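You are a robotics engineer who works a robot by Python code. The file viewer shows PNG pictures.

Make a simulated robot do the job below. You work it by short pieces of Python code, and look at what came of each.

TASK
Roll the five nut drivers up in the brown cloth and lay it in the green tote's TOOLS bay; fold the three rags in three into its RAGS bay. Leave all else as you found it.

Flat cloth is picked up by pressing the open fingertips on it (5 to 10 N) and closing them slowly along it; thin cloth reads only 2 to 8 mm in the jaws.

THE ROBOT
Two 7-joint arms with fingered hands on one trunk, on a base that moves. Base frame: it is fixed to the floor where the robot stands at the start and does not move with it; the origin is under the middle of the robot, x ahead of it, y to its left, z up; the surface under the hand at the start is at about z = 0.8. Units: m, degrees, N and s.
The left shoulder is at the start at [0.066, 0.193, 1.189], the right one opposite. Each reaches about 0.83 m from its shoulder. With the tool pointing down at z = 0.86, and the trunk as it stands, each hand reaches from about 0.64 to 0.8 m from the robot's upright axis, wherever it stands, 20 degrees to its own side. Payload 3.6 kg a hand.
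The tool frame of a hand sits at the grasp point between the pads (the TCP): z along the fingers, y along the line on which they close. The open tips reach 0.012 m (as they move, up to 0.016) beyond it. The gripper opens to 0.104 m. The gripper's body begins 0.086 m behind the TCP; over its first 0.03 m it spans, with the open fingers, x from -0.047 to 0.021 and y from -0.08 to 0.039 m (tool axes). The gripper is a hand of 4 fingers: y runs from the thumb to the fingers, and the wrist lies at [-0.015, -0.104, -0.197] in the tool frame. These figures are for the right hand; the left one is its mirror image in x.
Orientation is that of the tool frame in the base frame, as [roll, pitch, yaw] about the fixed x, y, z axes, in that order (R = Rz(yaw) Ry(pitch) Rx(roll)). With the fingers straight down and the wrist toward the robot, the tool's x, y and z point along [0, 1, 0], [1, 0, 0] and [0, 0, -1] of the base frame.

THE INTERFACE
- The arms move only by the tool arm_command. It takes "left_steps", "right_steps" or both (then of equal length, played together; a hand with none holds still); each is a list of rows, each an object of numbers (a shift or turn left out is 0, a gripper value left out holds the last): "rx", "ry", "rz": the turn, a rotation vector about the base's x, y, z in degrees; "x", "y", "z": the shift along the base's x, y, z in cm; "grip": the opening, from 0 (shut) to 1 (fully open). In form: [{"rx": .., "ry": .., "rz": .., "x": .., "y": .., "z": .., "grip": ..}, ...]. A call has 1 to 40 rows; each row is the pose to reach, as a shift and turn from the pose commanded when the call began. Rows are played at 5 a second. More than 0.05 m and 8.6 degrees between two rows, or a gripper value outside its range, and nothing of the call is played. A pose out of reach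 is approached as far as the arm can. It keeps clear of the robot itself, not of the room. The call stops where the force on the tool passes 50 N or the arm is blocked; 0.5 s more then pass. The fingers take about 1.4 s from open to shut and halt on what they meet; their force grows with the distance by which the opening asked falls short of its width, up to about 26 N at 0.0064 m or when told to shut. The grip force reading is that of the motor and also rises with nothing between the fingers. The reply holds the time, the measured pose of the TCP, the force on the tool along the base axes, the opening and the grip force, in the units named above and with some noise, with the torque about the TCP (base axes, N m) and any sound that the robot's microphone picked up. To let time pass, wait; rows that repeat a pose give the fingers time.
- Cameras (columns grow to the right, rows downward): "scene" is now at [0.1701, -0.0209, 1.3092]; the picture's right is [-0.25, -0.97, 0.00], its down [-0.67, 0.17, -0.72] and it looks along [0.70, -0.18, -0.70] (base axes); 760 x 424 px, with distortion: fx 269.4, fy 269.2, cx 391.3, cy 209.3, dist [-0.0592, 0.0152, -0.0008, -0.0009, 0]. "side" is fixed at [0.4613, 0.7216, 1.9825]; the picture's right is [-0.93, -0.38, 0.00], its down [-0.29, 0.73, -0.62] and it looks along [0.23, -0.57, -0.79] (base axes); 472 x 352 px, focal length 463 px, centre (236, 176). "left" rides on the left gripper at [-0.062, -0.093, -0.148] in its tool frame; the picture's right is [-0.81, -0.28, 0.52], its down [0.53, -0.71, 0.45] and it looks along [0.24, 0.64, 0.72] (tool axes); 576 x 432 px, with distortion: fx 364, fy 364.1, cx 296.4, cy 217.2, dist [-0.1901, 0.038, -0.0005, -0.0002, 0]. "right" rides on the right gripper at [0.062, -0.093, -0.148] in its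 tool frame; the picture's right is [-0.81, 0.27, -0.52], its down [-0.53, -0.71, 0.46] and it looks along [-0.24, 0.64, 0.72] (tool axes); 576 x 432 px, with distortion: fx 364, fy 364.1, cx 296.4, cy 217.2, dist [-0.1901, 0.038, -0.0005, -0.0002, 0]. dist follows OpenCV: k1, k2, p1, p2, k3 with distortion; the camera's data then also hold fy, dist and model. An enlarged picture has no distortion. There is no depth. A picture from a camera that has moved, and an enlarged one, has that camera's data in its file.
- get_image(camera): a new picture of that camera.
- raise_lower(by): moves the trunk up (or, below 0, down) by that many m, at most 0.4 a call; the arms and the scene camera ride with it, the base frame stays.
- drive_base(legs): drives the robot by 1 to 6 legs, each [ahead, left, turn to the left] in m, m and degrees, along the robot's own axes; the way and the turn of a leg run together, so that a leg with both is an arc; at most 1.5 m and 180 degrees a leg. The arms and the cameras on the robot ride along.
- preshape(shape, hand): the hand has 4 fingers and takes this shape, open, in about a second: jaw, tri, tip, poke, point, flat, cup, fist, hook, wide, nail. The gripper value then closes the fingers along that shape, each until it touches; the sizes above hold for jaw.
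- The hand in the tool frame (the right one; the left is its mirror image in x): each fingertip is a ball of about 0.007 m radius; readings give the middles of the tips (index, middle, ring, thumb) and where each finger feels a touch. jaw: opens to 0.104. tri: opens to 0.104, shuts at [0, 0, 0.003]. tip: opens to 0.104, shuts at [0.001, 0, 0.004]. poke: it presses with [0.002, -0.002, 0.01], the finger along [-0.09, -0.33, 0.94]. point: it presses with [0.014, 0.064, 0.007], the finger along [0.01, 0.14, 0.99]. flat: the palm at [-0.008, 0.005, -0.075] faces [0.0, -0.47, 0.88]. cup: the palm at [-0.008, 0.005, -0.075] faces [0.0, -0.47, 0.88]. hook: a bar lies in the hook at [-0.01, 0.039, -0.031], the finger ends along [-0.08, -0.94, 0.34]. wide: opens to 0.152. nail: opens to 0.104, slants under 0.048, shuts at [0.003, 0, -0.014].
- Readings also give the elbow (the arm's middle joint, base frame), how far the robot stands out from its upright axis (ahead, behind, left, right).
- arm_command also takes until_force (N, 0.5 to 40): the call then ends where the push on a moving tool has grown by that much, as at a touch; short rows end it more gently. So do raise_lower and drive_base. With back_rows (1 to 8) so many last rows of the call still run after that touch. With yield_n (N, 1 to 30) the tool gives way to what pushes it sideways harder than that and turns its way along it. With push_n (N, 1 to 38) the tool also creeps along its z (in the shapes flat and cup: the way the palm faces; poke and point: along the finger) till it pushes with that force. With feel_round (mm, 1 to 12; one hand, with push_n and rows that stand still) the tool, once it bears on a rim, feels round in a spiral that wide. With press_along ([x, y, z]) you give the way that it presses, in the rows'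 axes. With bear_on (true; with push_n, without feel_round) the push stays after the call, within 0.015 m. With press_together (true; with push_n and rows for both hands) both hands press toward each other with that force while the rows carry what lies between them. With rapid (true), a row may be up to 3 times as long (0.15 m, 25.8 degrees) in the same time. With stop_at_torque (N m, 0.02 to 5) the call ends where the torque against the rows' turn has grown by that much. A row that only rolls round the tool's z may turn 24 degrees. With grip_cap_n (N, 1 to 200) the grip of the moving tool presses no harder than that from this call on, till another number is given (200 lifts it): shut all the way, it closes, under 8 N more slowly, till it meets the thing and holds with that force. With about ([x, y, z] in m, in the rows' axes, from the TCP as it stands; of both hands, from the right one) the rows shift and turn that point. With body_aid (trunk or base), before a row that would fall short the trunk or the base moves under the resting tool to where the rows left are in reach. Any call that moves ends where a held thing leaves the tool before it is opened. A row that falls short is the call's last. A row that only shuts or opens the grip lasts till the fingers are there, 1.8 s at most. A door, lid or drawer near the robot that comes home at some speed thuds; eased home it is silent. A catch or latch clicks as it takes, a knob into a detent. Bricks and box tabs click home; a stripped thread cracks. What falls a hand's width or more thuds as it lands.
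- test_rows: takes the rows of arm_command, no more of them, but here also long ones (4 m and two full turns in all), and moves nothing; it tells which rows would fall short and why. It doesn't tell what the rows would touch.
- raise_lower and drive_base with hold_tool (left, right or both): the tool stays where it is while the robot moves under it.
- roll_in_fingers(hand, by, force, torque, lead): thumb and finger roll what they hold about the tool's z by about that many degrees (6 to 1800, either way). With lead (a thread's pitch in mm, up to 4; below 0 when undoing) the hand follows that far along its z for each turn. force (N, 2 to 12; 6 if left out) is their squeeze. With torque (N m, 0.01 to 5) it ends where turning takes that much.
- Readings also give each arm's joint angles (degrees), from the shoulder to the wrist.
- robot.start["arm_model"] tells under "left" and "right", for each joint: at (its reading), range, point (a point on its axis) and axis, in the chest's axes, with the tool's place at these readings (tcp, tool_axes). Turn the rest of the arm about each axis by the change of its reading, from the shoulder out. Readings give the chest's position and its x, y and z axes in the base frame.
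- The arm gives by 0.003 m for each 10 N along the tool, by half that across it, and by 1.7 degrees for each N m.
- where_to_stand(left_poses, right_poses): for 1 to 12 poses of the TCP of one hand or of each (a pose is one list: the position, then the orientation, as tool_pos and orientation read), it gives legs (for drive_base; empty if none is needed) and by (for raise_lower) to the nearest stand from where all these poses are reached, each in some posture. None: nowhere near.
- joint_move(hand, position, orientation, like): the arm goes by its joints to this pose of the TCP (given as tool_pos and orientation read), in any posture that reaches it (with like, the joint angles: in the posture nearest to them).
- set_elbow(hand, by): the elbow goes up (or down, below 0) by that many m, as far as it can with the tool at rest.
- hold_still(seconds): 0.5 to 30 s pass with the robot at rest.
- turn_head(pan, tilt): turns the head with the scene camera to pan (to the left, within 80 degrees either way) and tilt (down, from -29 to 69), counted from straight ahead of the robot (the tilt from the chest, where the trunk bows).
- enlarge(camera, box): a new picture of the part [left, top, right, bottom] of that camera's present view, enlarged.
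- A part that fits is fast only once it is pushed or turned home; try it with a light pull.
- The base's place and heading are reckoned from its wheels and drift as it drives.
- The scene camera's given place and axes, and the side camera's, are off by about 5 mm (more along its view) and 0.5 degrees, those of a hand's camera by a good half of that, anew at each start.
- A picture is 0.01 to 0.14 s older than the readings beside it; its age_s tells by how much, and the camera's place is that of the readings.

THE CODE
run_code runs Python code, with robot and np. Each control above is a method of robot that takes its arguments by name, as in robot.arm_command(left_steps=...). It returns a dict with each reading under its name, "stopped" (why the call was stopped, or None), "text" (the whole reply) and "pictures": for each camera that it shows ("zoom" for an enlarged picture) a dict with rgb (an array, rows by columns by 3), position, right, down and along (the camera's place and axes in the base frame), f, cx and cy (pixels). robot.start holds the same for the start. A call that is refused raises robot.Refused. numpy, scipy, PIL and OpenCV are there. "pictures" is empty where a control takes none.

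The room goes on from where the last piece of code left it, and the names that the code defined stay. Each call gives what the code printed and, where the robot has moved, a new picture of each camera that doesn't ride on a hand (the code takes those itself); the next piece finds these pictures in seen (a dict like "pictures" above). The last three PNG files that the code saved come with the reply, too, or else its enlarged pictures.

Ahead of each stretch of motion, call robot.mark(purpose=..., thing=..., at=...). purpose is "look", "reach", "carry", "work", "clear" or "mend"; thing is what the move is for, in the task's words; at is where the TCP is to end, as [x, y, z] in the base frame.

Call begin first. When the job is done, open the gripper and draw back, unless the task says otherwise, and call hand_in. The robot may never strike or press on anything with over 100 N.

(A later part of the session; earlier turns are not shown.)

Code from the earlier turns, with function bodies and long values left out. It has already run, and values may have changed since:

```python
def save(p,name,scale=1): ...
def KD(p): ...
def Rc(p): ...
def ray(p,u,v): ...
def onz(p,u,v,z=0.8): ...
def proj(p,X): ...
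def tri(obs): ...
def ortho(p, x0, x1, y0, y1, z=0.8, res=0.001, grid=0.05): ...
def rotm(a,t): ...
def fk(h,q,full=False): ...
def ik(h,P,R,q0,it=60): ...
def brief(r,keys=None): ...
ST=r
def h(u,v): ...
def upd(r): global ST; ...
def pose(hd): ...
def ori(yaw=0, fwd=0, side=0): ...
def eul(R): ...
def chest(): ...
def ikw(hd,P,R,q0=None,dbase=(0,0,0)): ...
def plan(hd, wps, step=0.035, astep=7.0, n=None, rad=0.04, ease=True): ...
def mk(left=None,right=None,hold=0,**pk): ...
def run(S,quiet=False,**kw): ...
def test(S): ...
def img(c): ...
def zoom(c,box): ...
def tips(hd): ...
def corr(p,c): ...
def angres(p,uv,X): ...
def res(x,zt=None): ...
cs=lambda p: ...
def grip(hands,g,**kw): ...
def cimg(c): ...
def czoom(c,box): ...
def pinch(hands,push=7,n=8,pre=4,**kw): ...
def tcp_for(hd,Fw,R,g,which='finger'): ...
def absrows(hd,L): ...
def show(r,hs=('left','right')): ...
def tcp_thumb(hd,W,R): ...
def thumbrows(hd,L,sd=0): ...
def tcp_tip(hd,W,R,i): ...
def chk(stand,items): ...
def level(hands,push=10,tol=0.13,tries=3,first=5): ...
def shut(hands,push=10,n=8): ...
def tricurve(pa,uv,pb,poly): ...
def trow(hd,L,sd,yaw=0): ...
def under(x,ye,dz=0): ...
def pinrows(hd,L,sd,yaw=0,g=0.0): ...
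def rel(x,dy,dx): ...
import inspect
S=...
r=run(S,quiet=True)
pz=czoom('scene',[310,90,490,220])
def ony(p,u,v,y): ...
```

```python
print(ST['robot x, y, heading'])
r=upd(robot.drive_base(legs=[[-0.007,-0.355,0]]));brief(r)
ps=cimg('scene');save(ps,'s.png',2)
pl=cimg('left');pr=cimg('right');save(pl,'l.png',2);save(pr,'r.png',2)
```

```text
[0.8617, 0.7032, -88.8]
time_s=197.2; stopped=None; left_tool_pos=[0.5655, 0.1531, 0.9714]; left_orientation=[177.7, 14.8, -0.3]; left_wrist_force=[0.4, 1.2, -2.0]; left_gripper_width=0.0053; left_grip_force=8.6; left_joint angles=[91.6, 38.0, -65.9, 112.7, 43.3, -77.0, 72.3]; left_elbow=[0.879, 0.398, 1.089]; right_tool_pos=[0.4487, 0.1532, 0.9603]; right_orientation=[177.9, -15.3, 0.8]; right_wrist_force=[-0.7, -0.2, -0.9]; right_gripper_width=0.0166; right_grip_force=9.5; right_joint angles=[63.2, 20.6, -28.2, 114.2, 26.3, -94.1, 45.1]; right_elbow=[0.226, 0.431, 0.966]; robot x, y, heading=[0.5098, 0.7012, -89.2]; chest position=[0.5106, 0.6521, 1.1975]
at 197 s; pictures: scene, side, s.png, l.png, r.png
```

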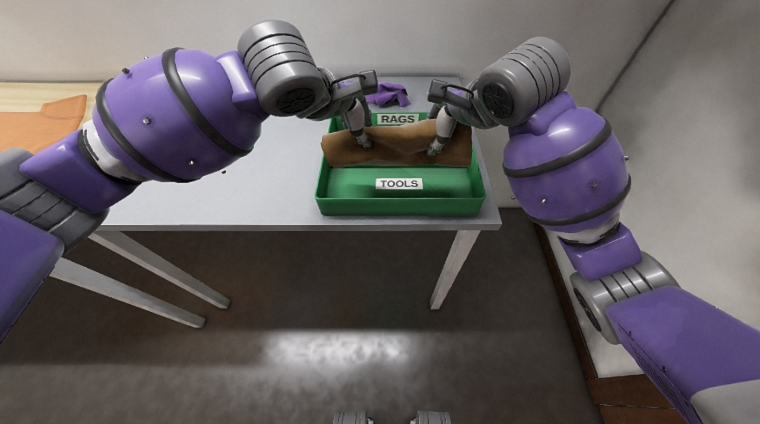

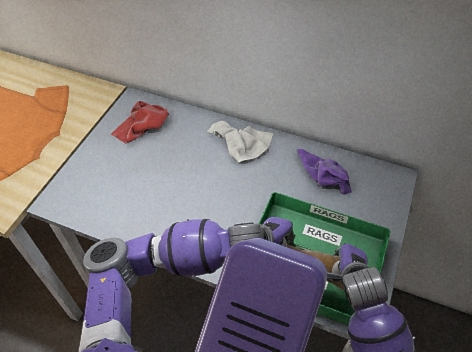

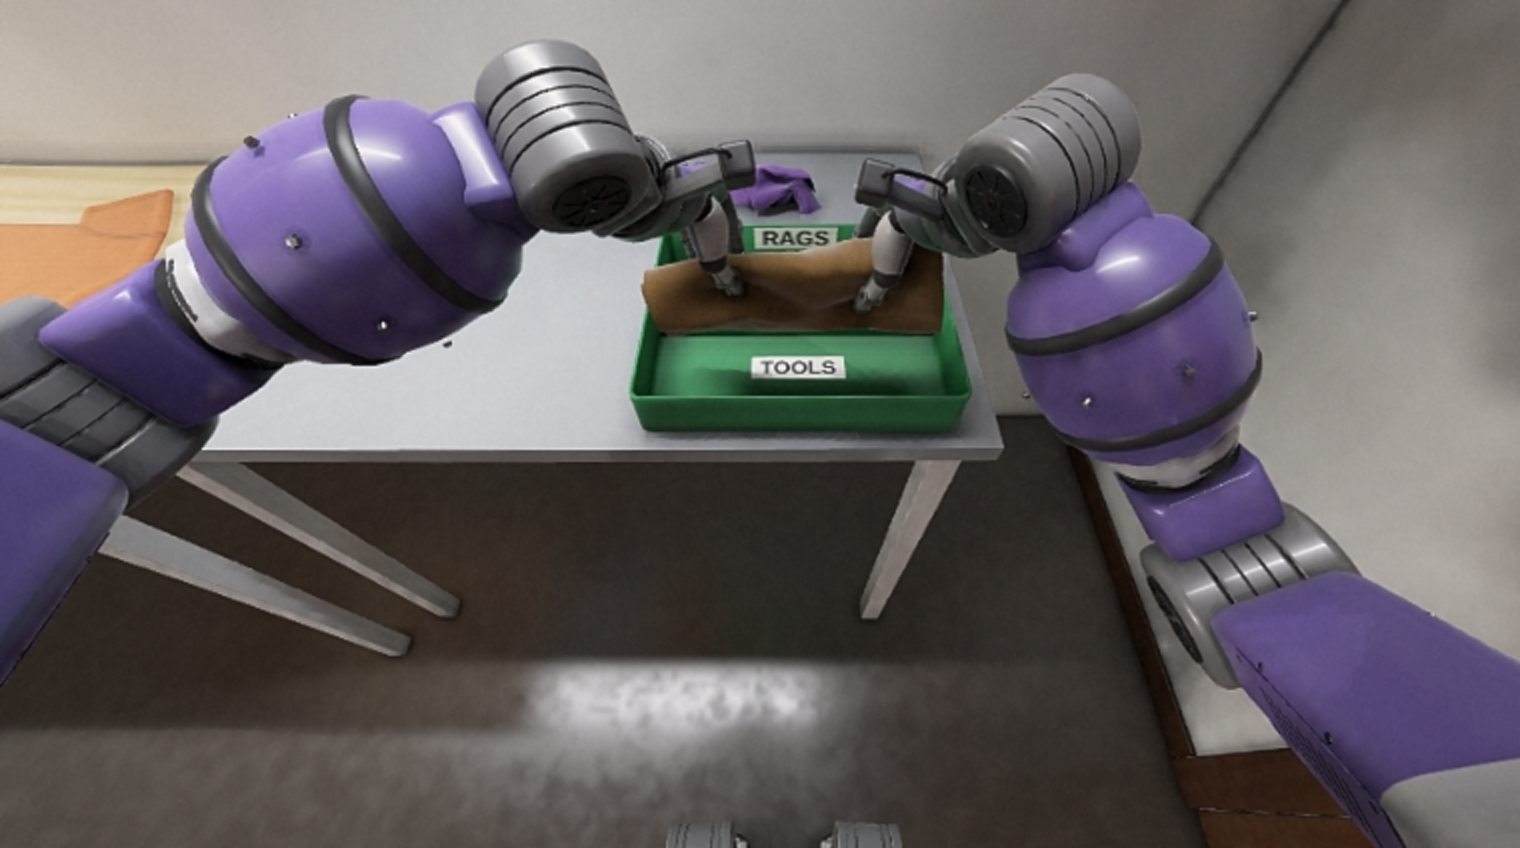

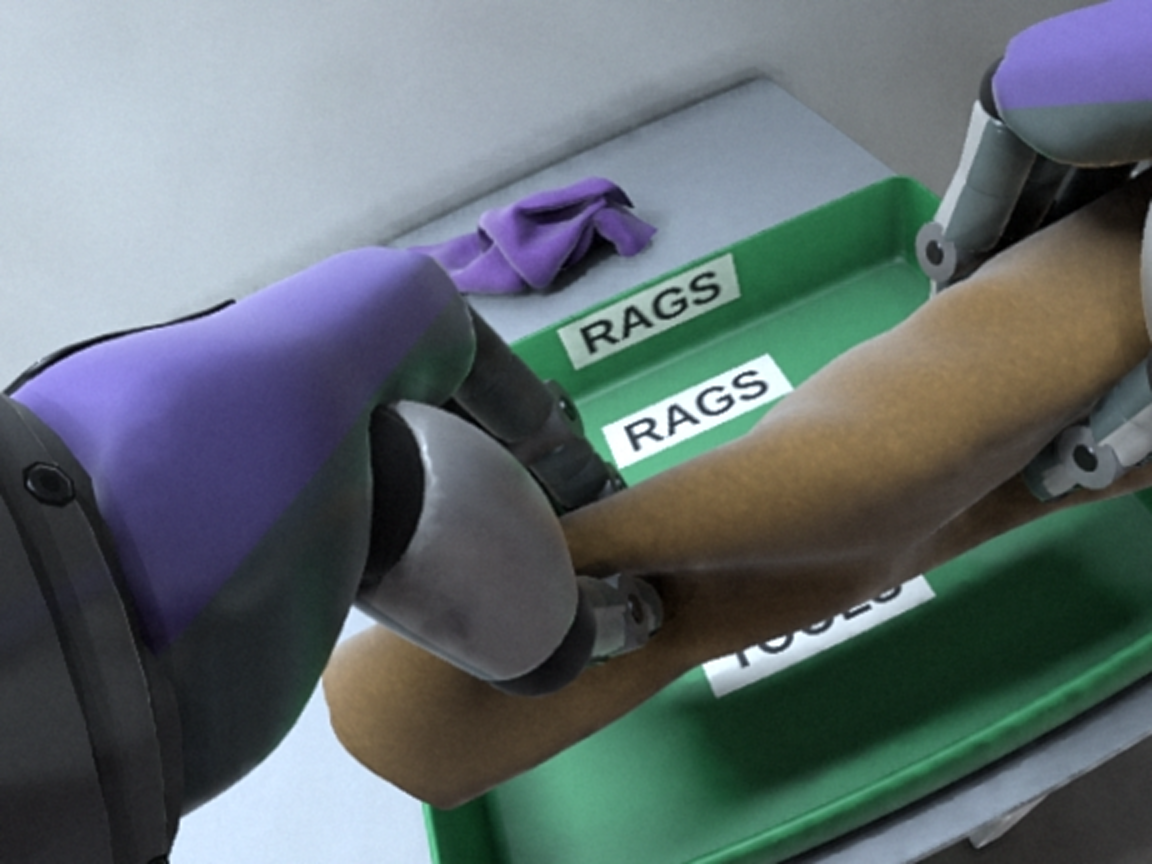

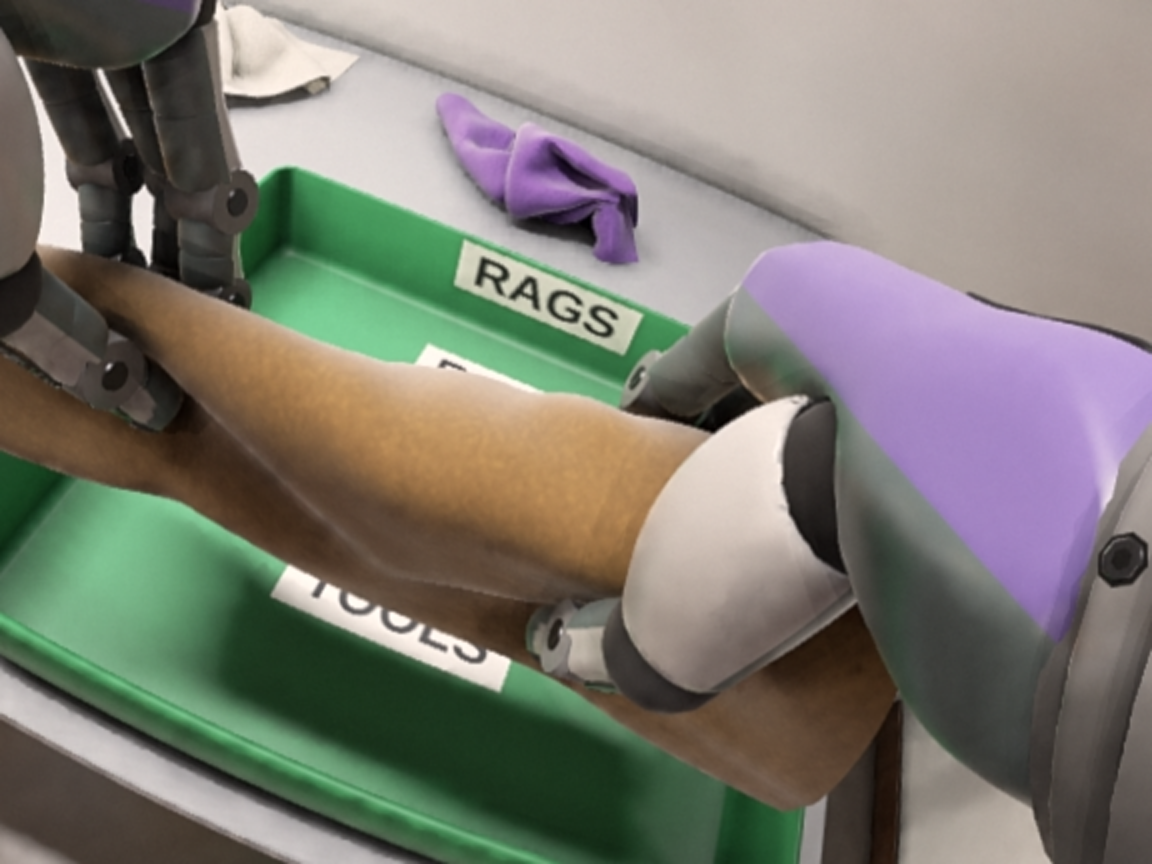

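```python
pz=czoom('scene',[300,100,510,225]);save(pz,'z.png',2)
for nm,uv,z in (('NL rim',(630,397),0.865),('NR rim',(971,398),0.865),('table NR',(1002,449),0.8),('skirt',(1100,520),0.0),('skirt2',(1180,760),0.0),('floor far TOOLS',(800,336),0.803),('far rim',(800,225),0.865)):
    print(nm,np.round(onz(ps,uv[0]/2,uv[1]/2,z),3))
```

```text
NL rim [0.674 0.207 0.865]
NR rim [0.33  0.203 0.865]
table NR [0.281 0.223 0.8  ]
skirt [-0.311 -0.059  0.   ]
skirt2 [-0.315  0.489  0.   ]
floor far TOOLS [0.501 0.061 0.803]
far rim [ 0.502 -0.08   0.865]
at 197 s; pictures: z.png
```

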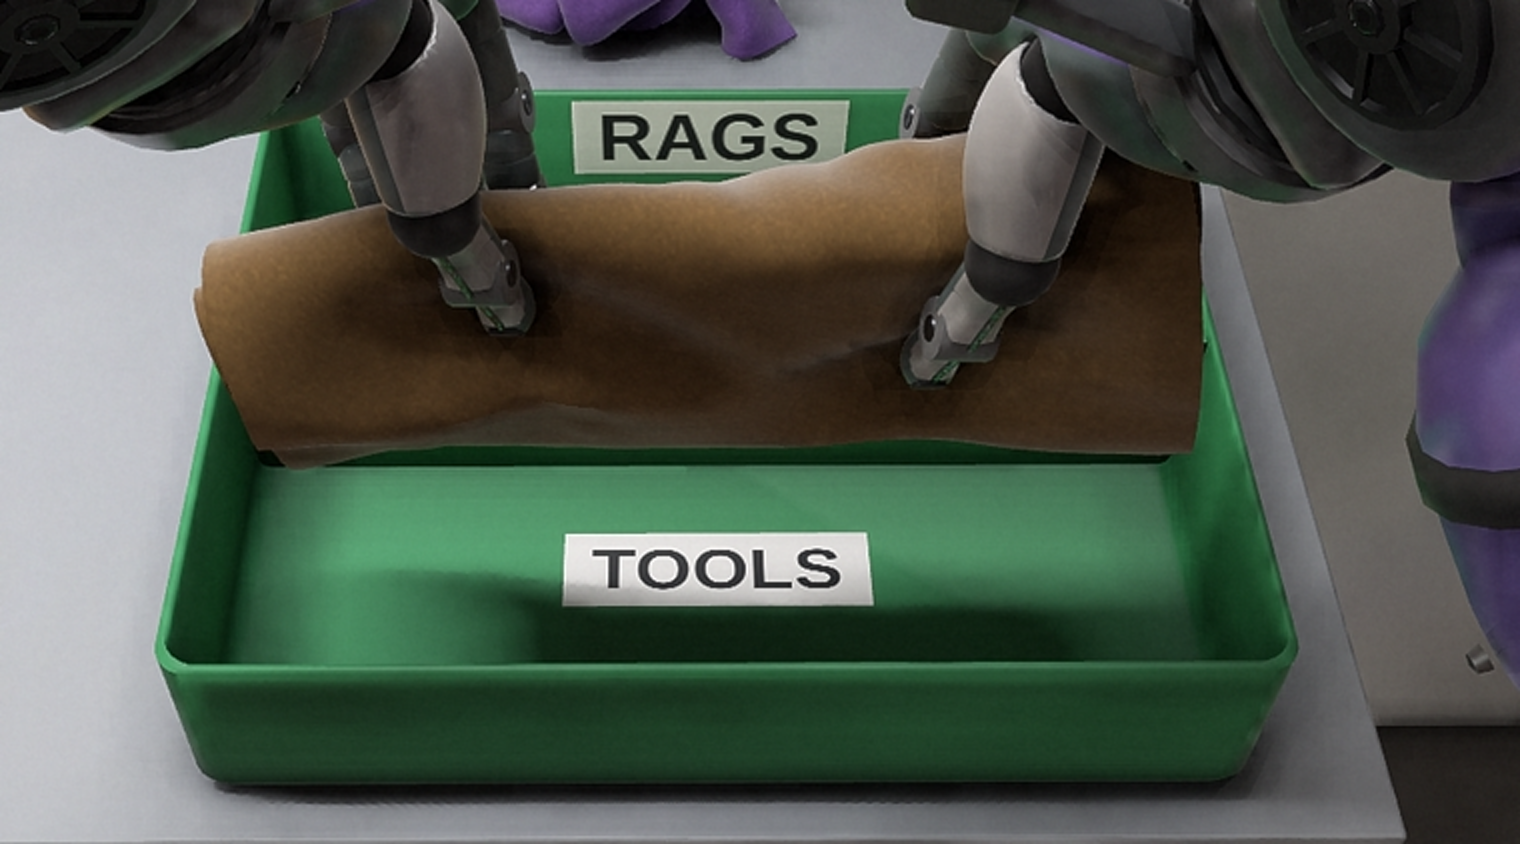

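```python
robot.mark(purpose='carry',thing='roll of nut drivers into the TOOLS bay',at=[0.563,0.124,0.84])
S=mk(left=[([0.562,0.166,0.905],ori(0,2,-15),0.0)],right=[([0.446,0.166,0.894],ori(0,2,15),0.0)],step=0.016,rad=0.0)
S2=mk(left=[([0.562,0.166,0.905],ori(0,2,-15),0.0),([0.562,0.150,0.868],ori(0,2,-15),0.0),([0.562,0.132,0.848],ori(0,2,-15),0.0)],
      right=[([0.446,0.166,0.894],ori(0,2,15),0.0),([0.446,0.150,0.858],ori(0,2,15),0.0),([0.446,0.132,0.840],ori(0,2,15),0.0)],step=0.011,rad=0.02)
r=run(S2,quiet=True);show(r)
save(czoom('scene',[300,100,510,225]),'z.png',2)
save(cimg('left'),'l.png',2);save(cimg('right'),'r.png',2)
```

```text
left F [2.6, 4.9, 12.7] T [0.04, 0.03, 0.0] touch None w 0.005 gf 5.4 ori [177.9, 15.2, -0.4] pos [0.5621, 0.132, 0.8547]
right F [-2.8, -1.3, -3.6] T [0.05, -0.06, -0.09] touch None w 0.0161 gf 8.9 ori [178.2, -14.8, 0.4] pos [0.4449, 0.1326, 0.8385]
at 201 s; pictures: scene, side, z.png, l.png, r.png
```

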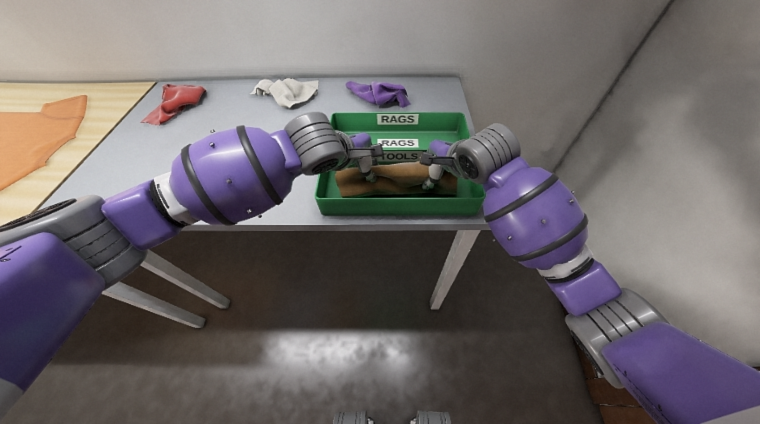

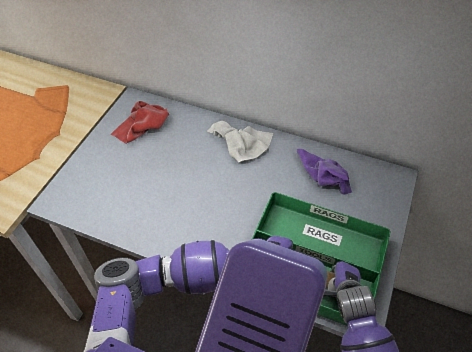

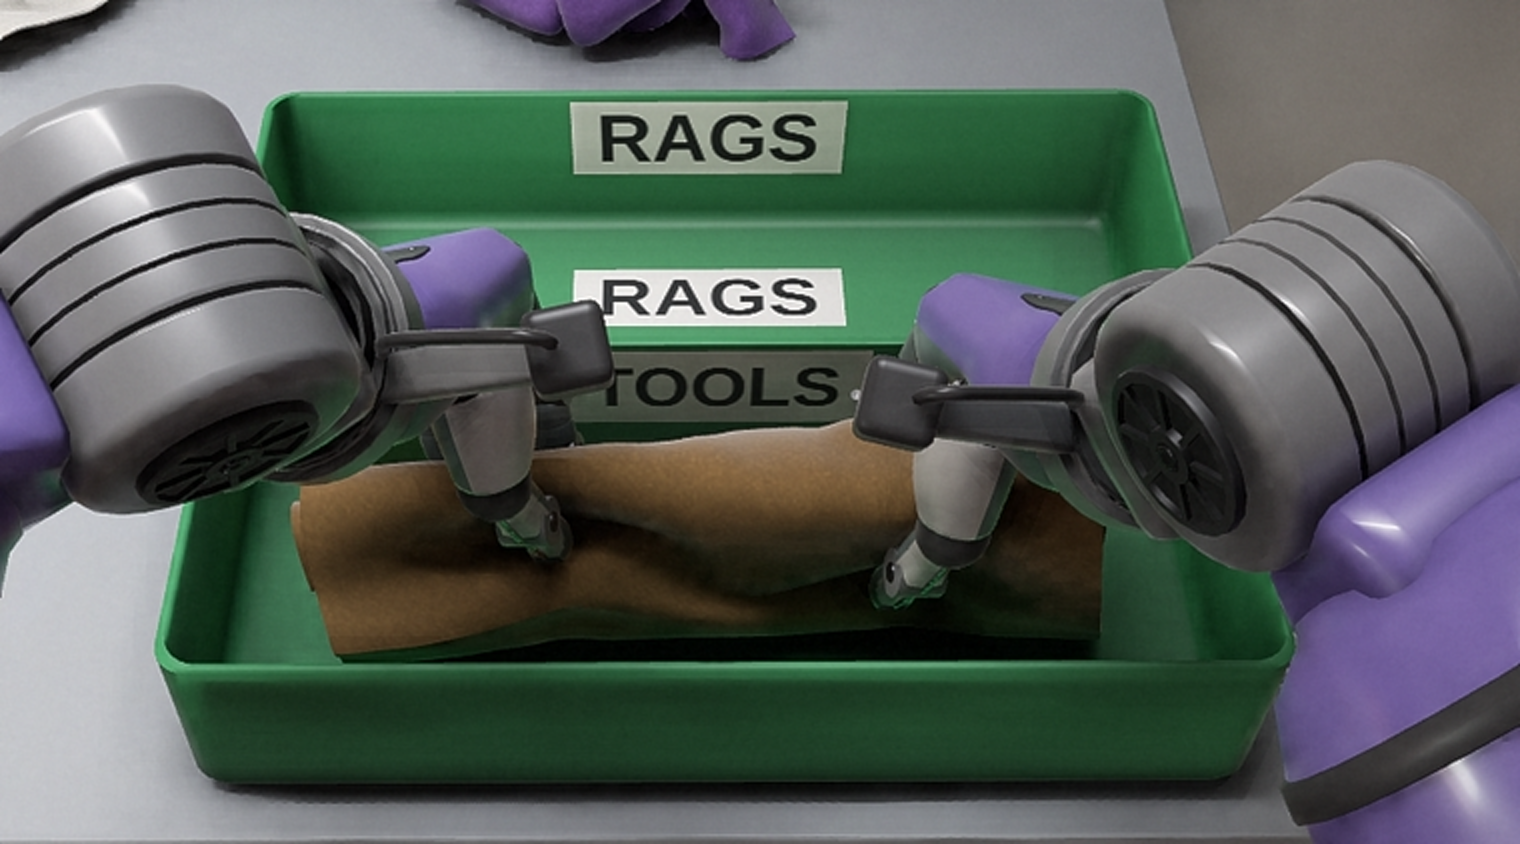

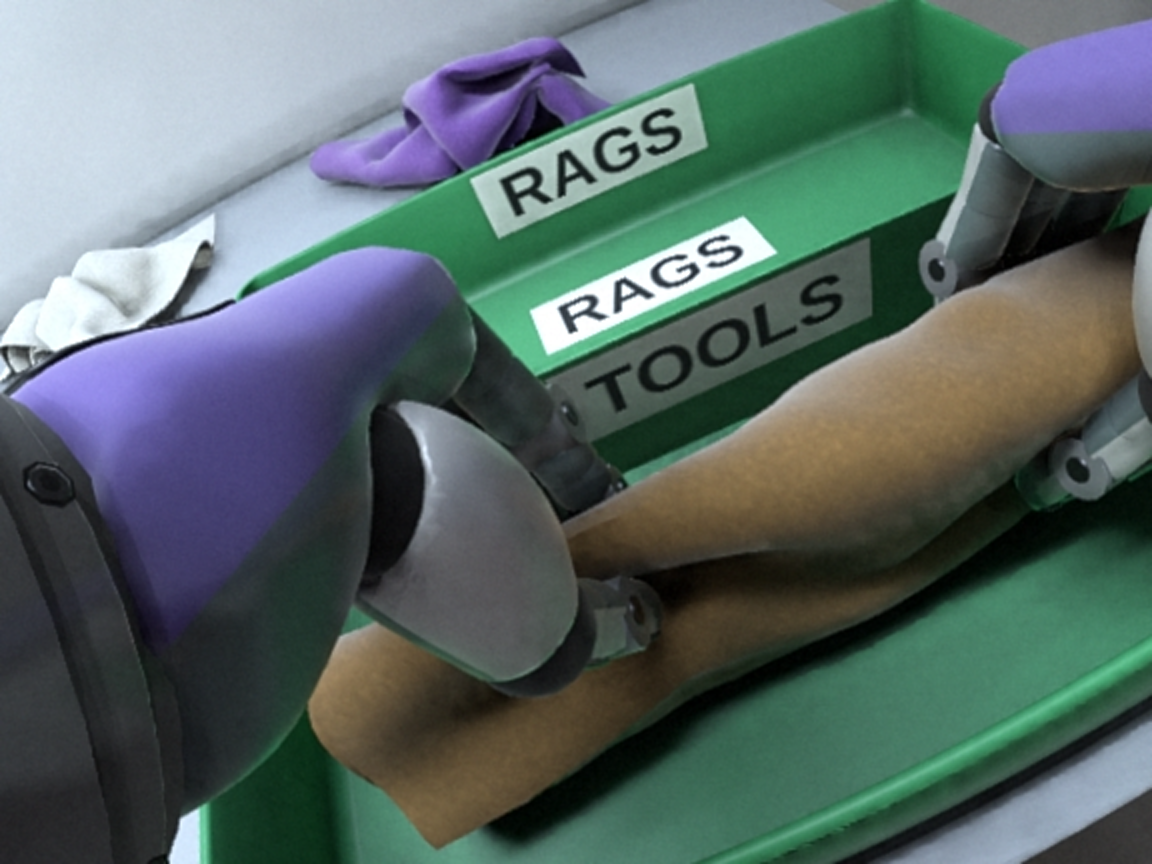

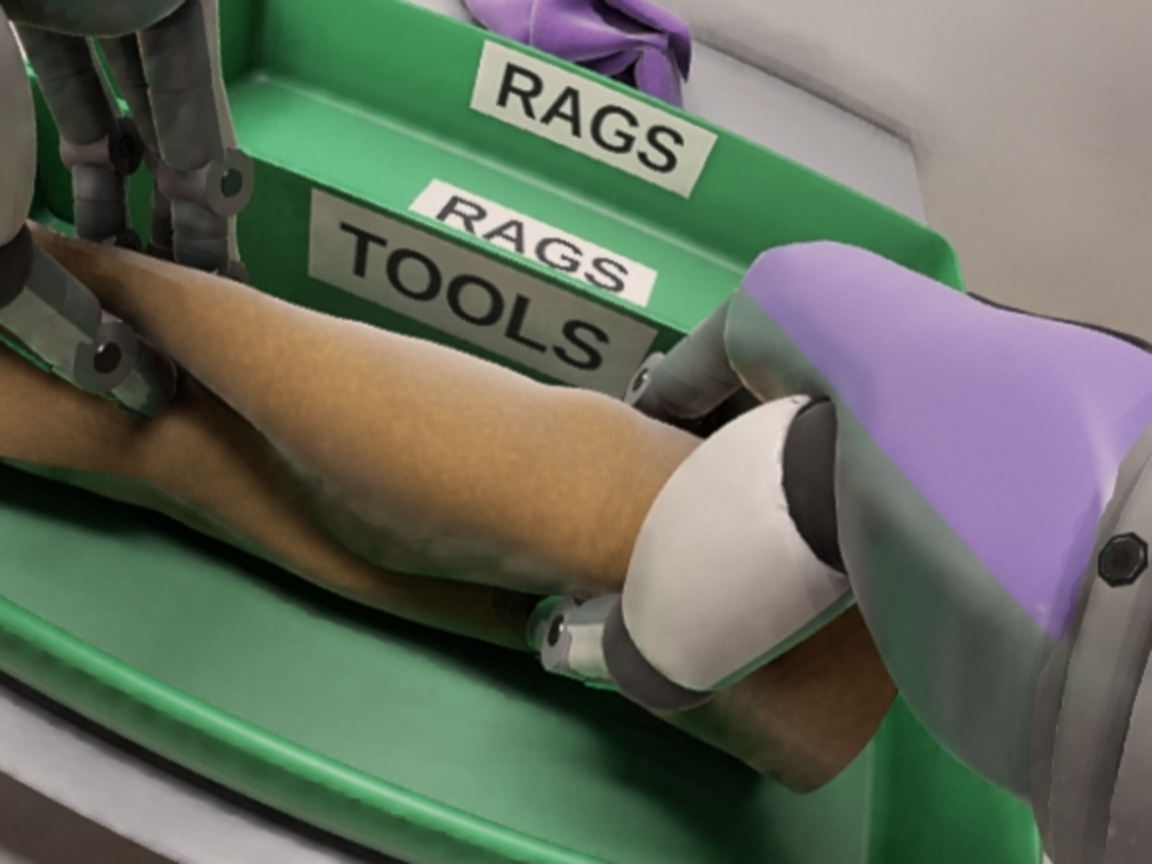

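```python
robot.mark(purpose='clear',thing='roll in the TOOLS bay',at=[0.562,0.13,0.95])
S={'left_steps':[{'z':z,'y':y,'grip':g} for z,y,g in ((0.3,-0.2,0.08),(0.5,-0.4,0.18),(0.5,-0.5,0.28),(0.5,-0.5,0.38),(0.5,-0.5,0.46),(0.5,-0.5,0.5))],
   'right_steps':[{'z':z,'y':y,'grip':g} for z,y,g in ((-0.2,-0.1,0.2),(-0.4,-0.2,0.28),(-0.5,-0.3,0.36),(-0.5,-0.3,0.44),(-0.5,-0.3,0.5),(-0.5,-0.3,0.52))]}
r=run(S,quiet=True);show(r)
for hd in ('left','right'): print(ST[hd+'_fingertips'])
save(czoom('scene',[300,100,510,225]),'z.png',2)
save(cimg('left'),'l.png',2);save(cimg('right'),'r.png',2)
```

```text
left F [0.3, 0.8, 0.0] T [-0.02, 0.03, 0.01] touch [None, [0.0119, 0.0641, -0.0138], None, None] w 0.0749 gf 0.1 ori [178.1, 15.0, -0.3] pos [0.5627, 0.1274, 0.8533]
right F [-0.4, 0.6, 0.2] T [-0.04, -0.03, 0.03] touch None w 0.0787 gf 0.1 ori [177.9, -14.7, 0.7] pos [0.4464, 0.1297, 0.8351]
[[-0.0057, 0.0448, 0.0041], [0.0101, 0.0446, 0.0042], [0.0279, 0.045, -0.0009], [-0.0002, -0.0453, 0.0035]]
[[0.0058, 0.0461, 0.0042], [-0.0114, 0.0472, 0.0043], [-0.0285, 0.0473, 0.001], [-0.0006, -0.0485, 0.0034]]
at 204 s; pictures: scene, side, z.png, l.png, r.png
```

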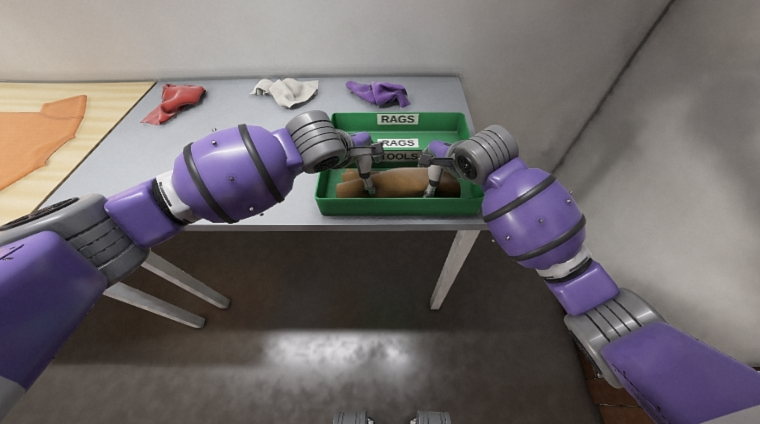

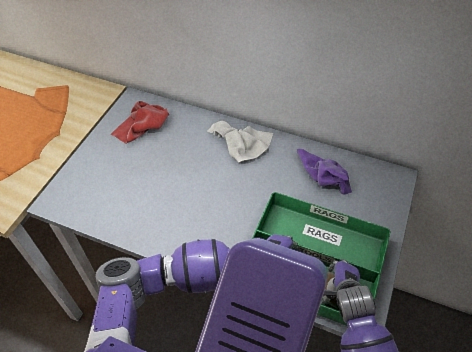

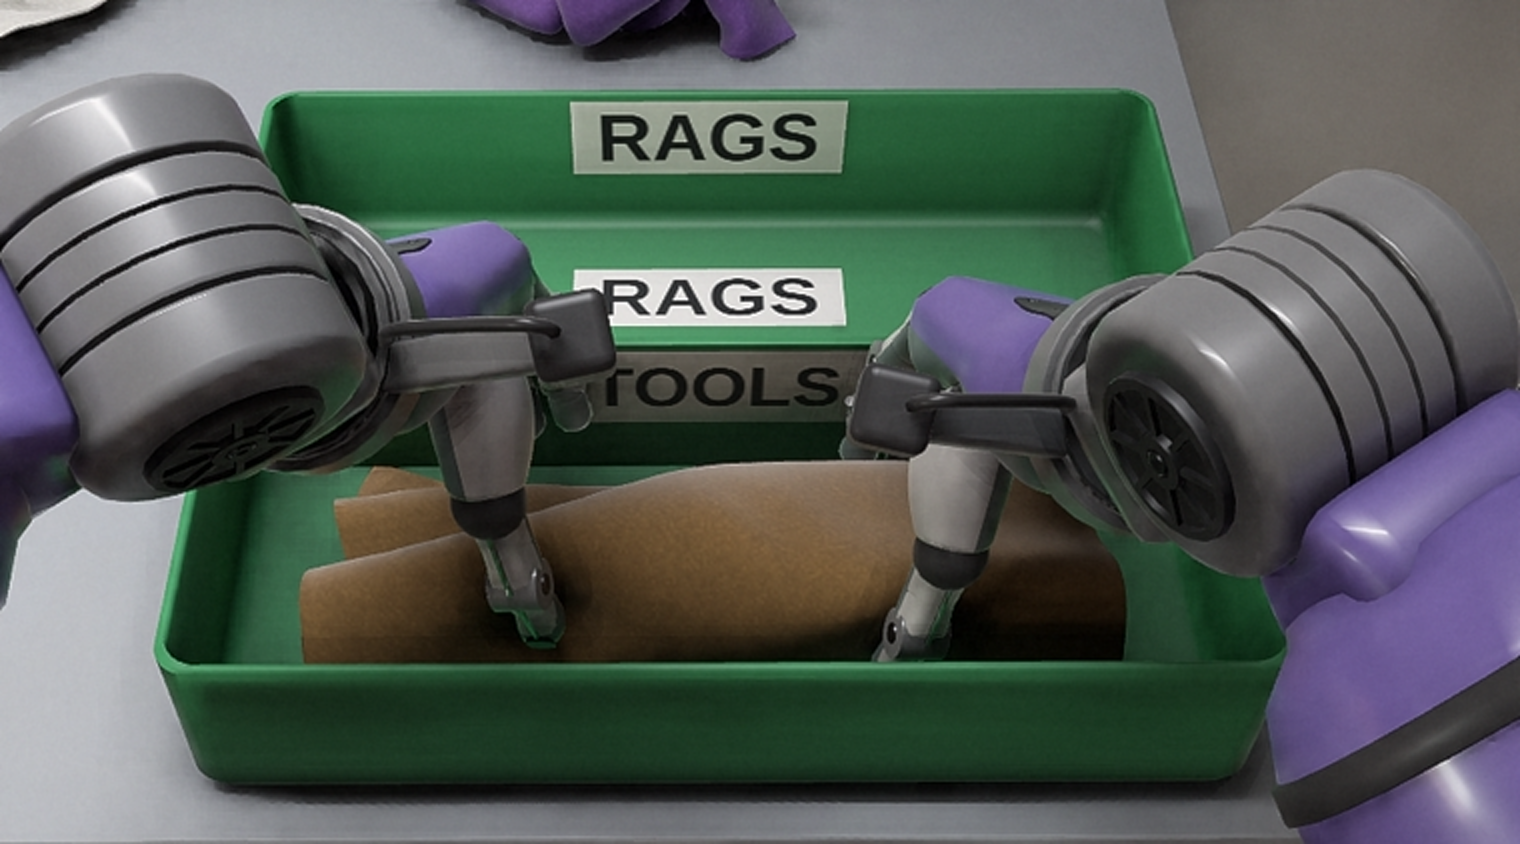

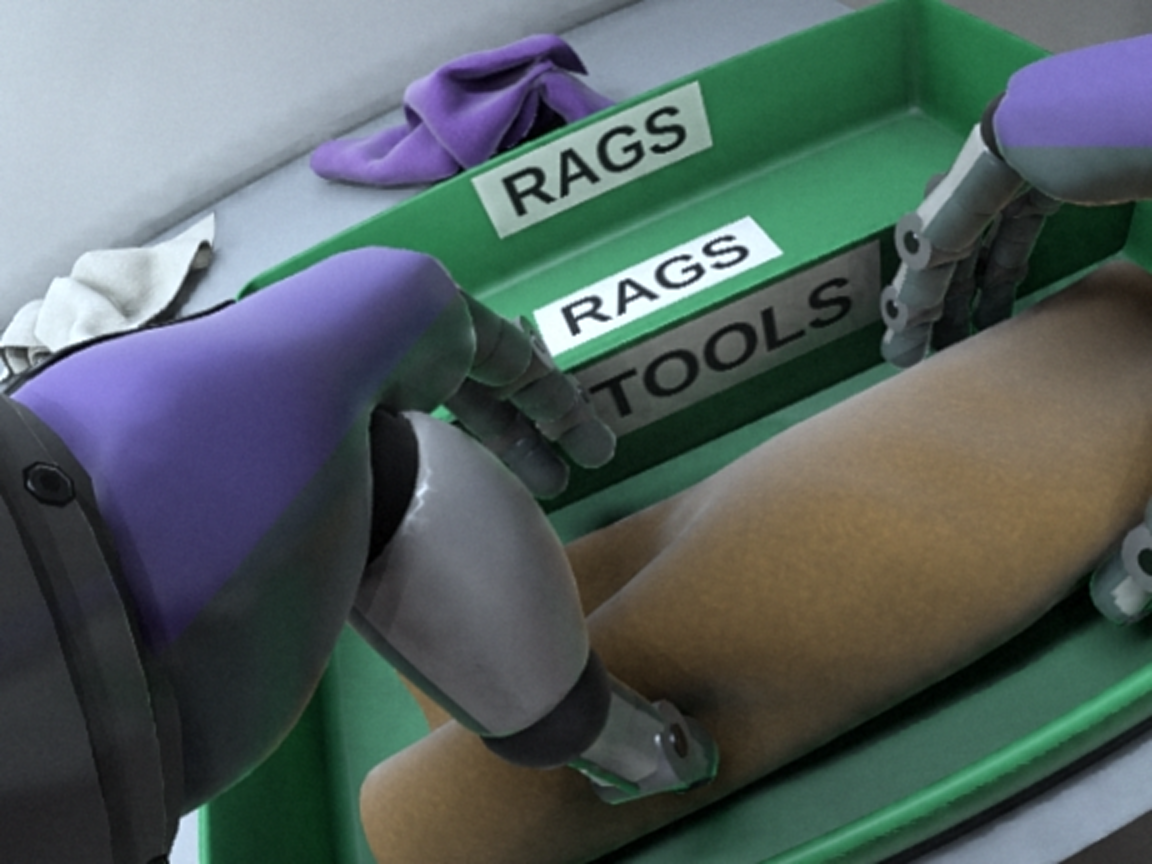

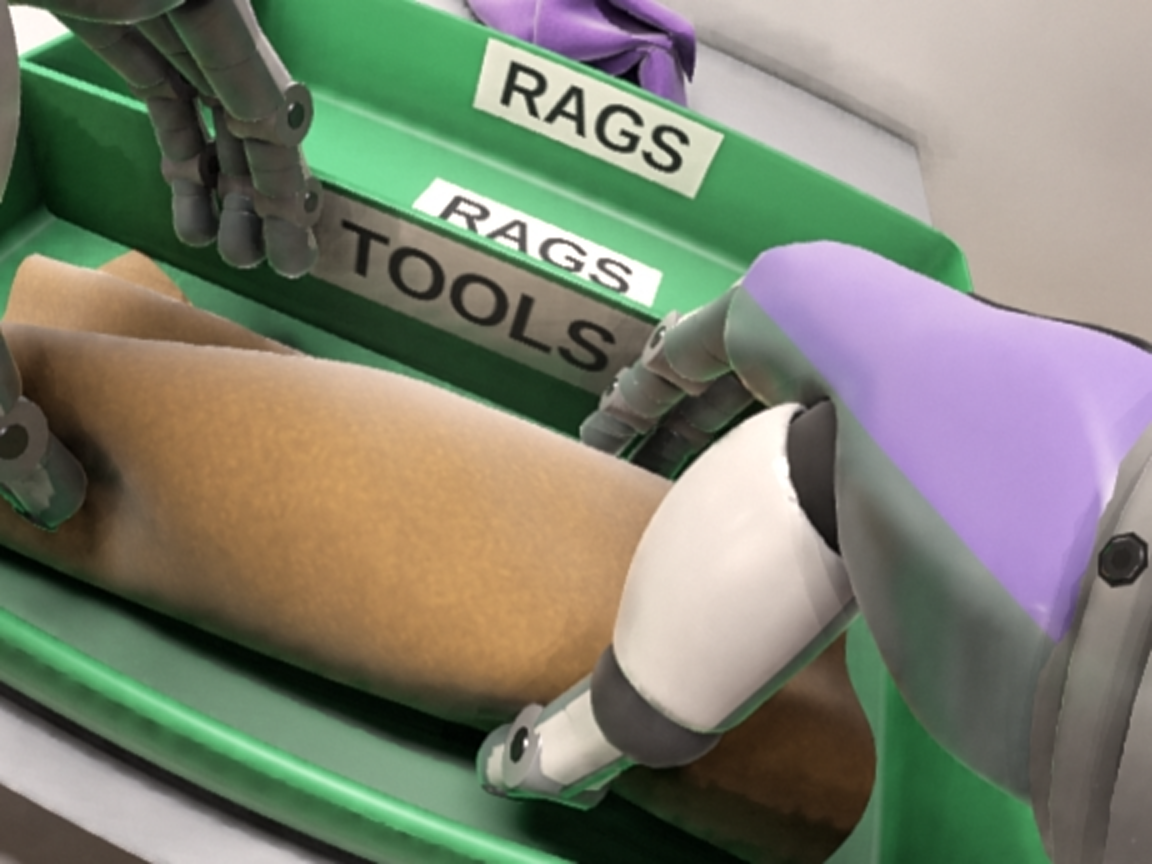

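```python
S=mk(left=[([0.563,0.133,0.875],ori(0,2,-15),0.5),([0.575,0.14,0.92],ori(0,2,-12),0.5),([0.62,0.16,0.96],ori(0,2,-6),0.5)],
     right=[([0.446,0.133,0.865],ori(0,2,15),0.52),([0.44,0.137,0.915],ori(0,2,12),0.52),([0.39,0.16,0.96],ori(0,2,6),0.52)],step=0.022,rad=0.02)
r=run(S,quiet=True,grip_cap_n=200);show(r)
save(czoom('scene',[300,100,510,225]),'z.png',2)
save(cimg('left'),'l.png',2);save(cimg('right'),'r.png',2)
```

```text
left F [0.2, 0.2, -0.2] T [-0.03, 0.02, -0.01] touch None w 0.0756 gf 0.1 ori [178.1, 6.1, -0.5] pos [0.6198, 0.1597, 0.9598]
right F [0.1, 0.2, -0.1] T [-0.04, 0.01, 0.0] touch None w 0.0787 gf 0.1 ori [177.8, -6.3, -0.1] pos [0.3896, 0.1595, 0.9604]
at 206 s; pictures: scene, side, z.png, l.png, r.png
```

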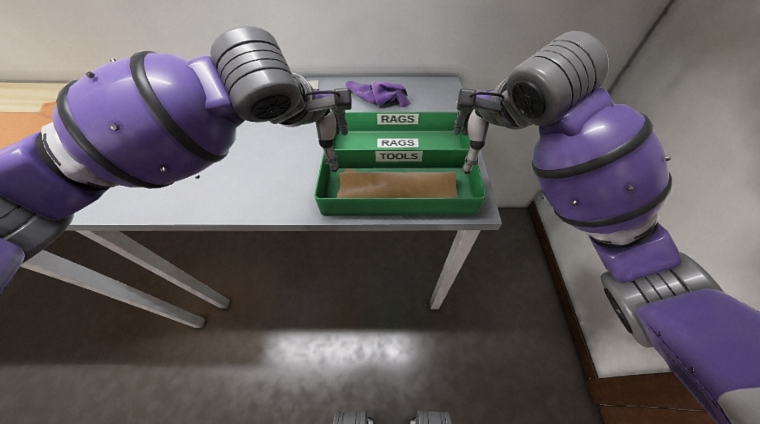

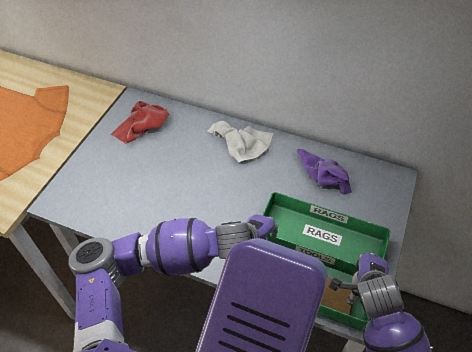

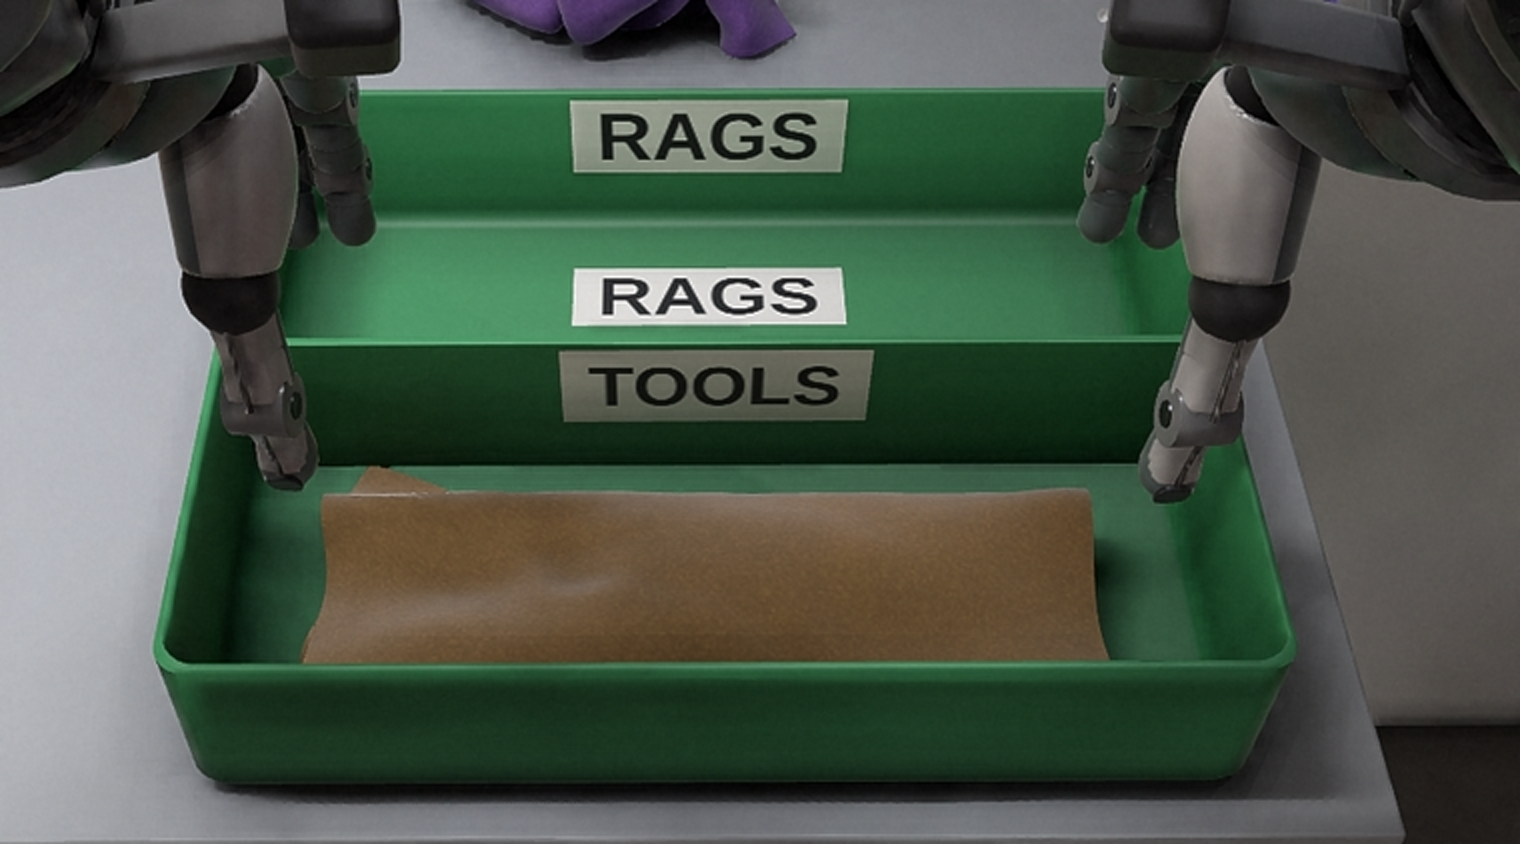

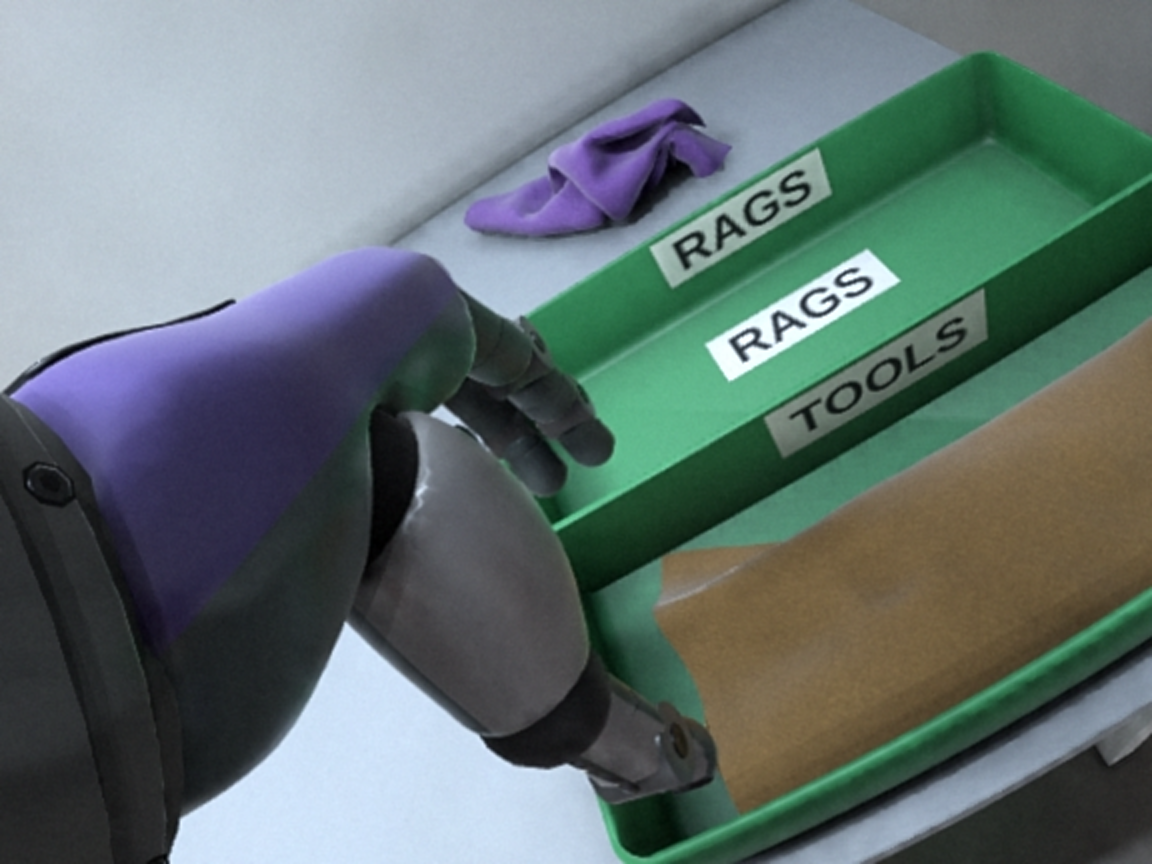

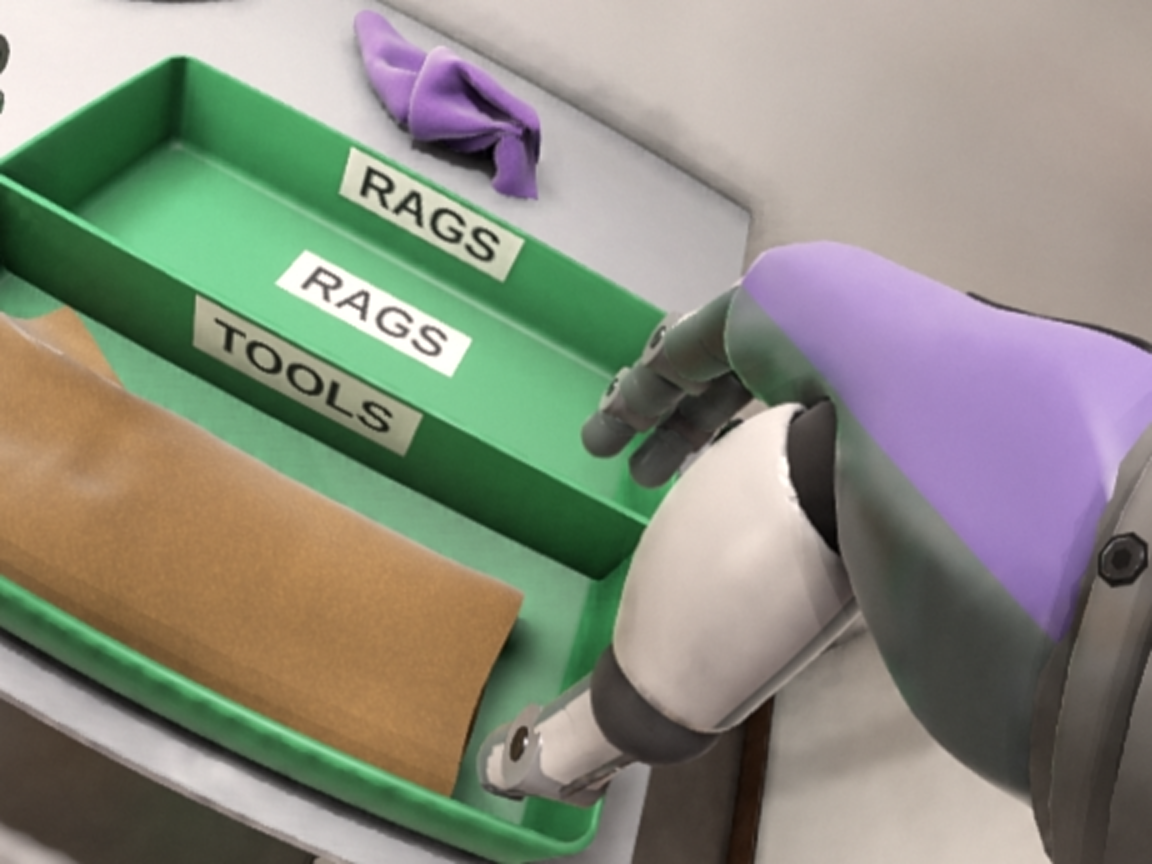

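```python
import time
PZ={}
PZ['s']=czoom('scene',[335,68,425,118]); PZ['side']=czoom('side',[285,138,365,202]); PZ['l']=czoom('left',[220,30,380,150]); PZ['r']=czoom('right',[160,0,300,105])
def tile(L,cols=2,w=760):
    ims=[]
    for p in L:
        a=p['rgb'] if isinstance(p,dict) else p
        ims.append(a)
    H=max(a.shape[0] for a in ims);W=max(a.shape[1] for a in ims)
    rows=(len(ims)+cols-1)//cols;o=np.zeros((H*rows,W*cols,3),np.uint8)
    for i,a in enumerate(ims):o[(i//cols)*H:(i//cols)*H+a.shape[0],(i%cols)*W:(i%cols)*W+a.shape[1]]=a
    print('tile cell',W,H,[a.shape[:2] for a in ims]);return o
def gam(p,g=0.7):
    a=p['rgb'] if isinstance(p,dict) else p
    return (255*(a/255.)**g).astype(np.uint8)
save(tile([gam(PZ[k]) for k in ('s','side','l','r')]),'purple.png')
save(tile([gam(czoom('scene',[240,68,330,118]),1.2),gam(czoom('side',[198,110,282,172]),1.0),gam(czoom('scene',[130,75,220,130])),gam(czoom('side',[102,92,178,152]))]),'wr.png')
```

```text
tile cell 760 435 [(422, 760), (352, 472), (435, 576), (435, 576)]
tile cell 760 422 [(422, 760), (352, 472), (422, 760), (352, 472)]
at 206 s; pictures: purple.png, wr.png
```

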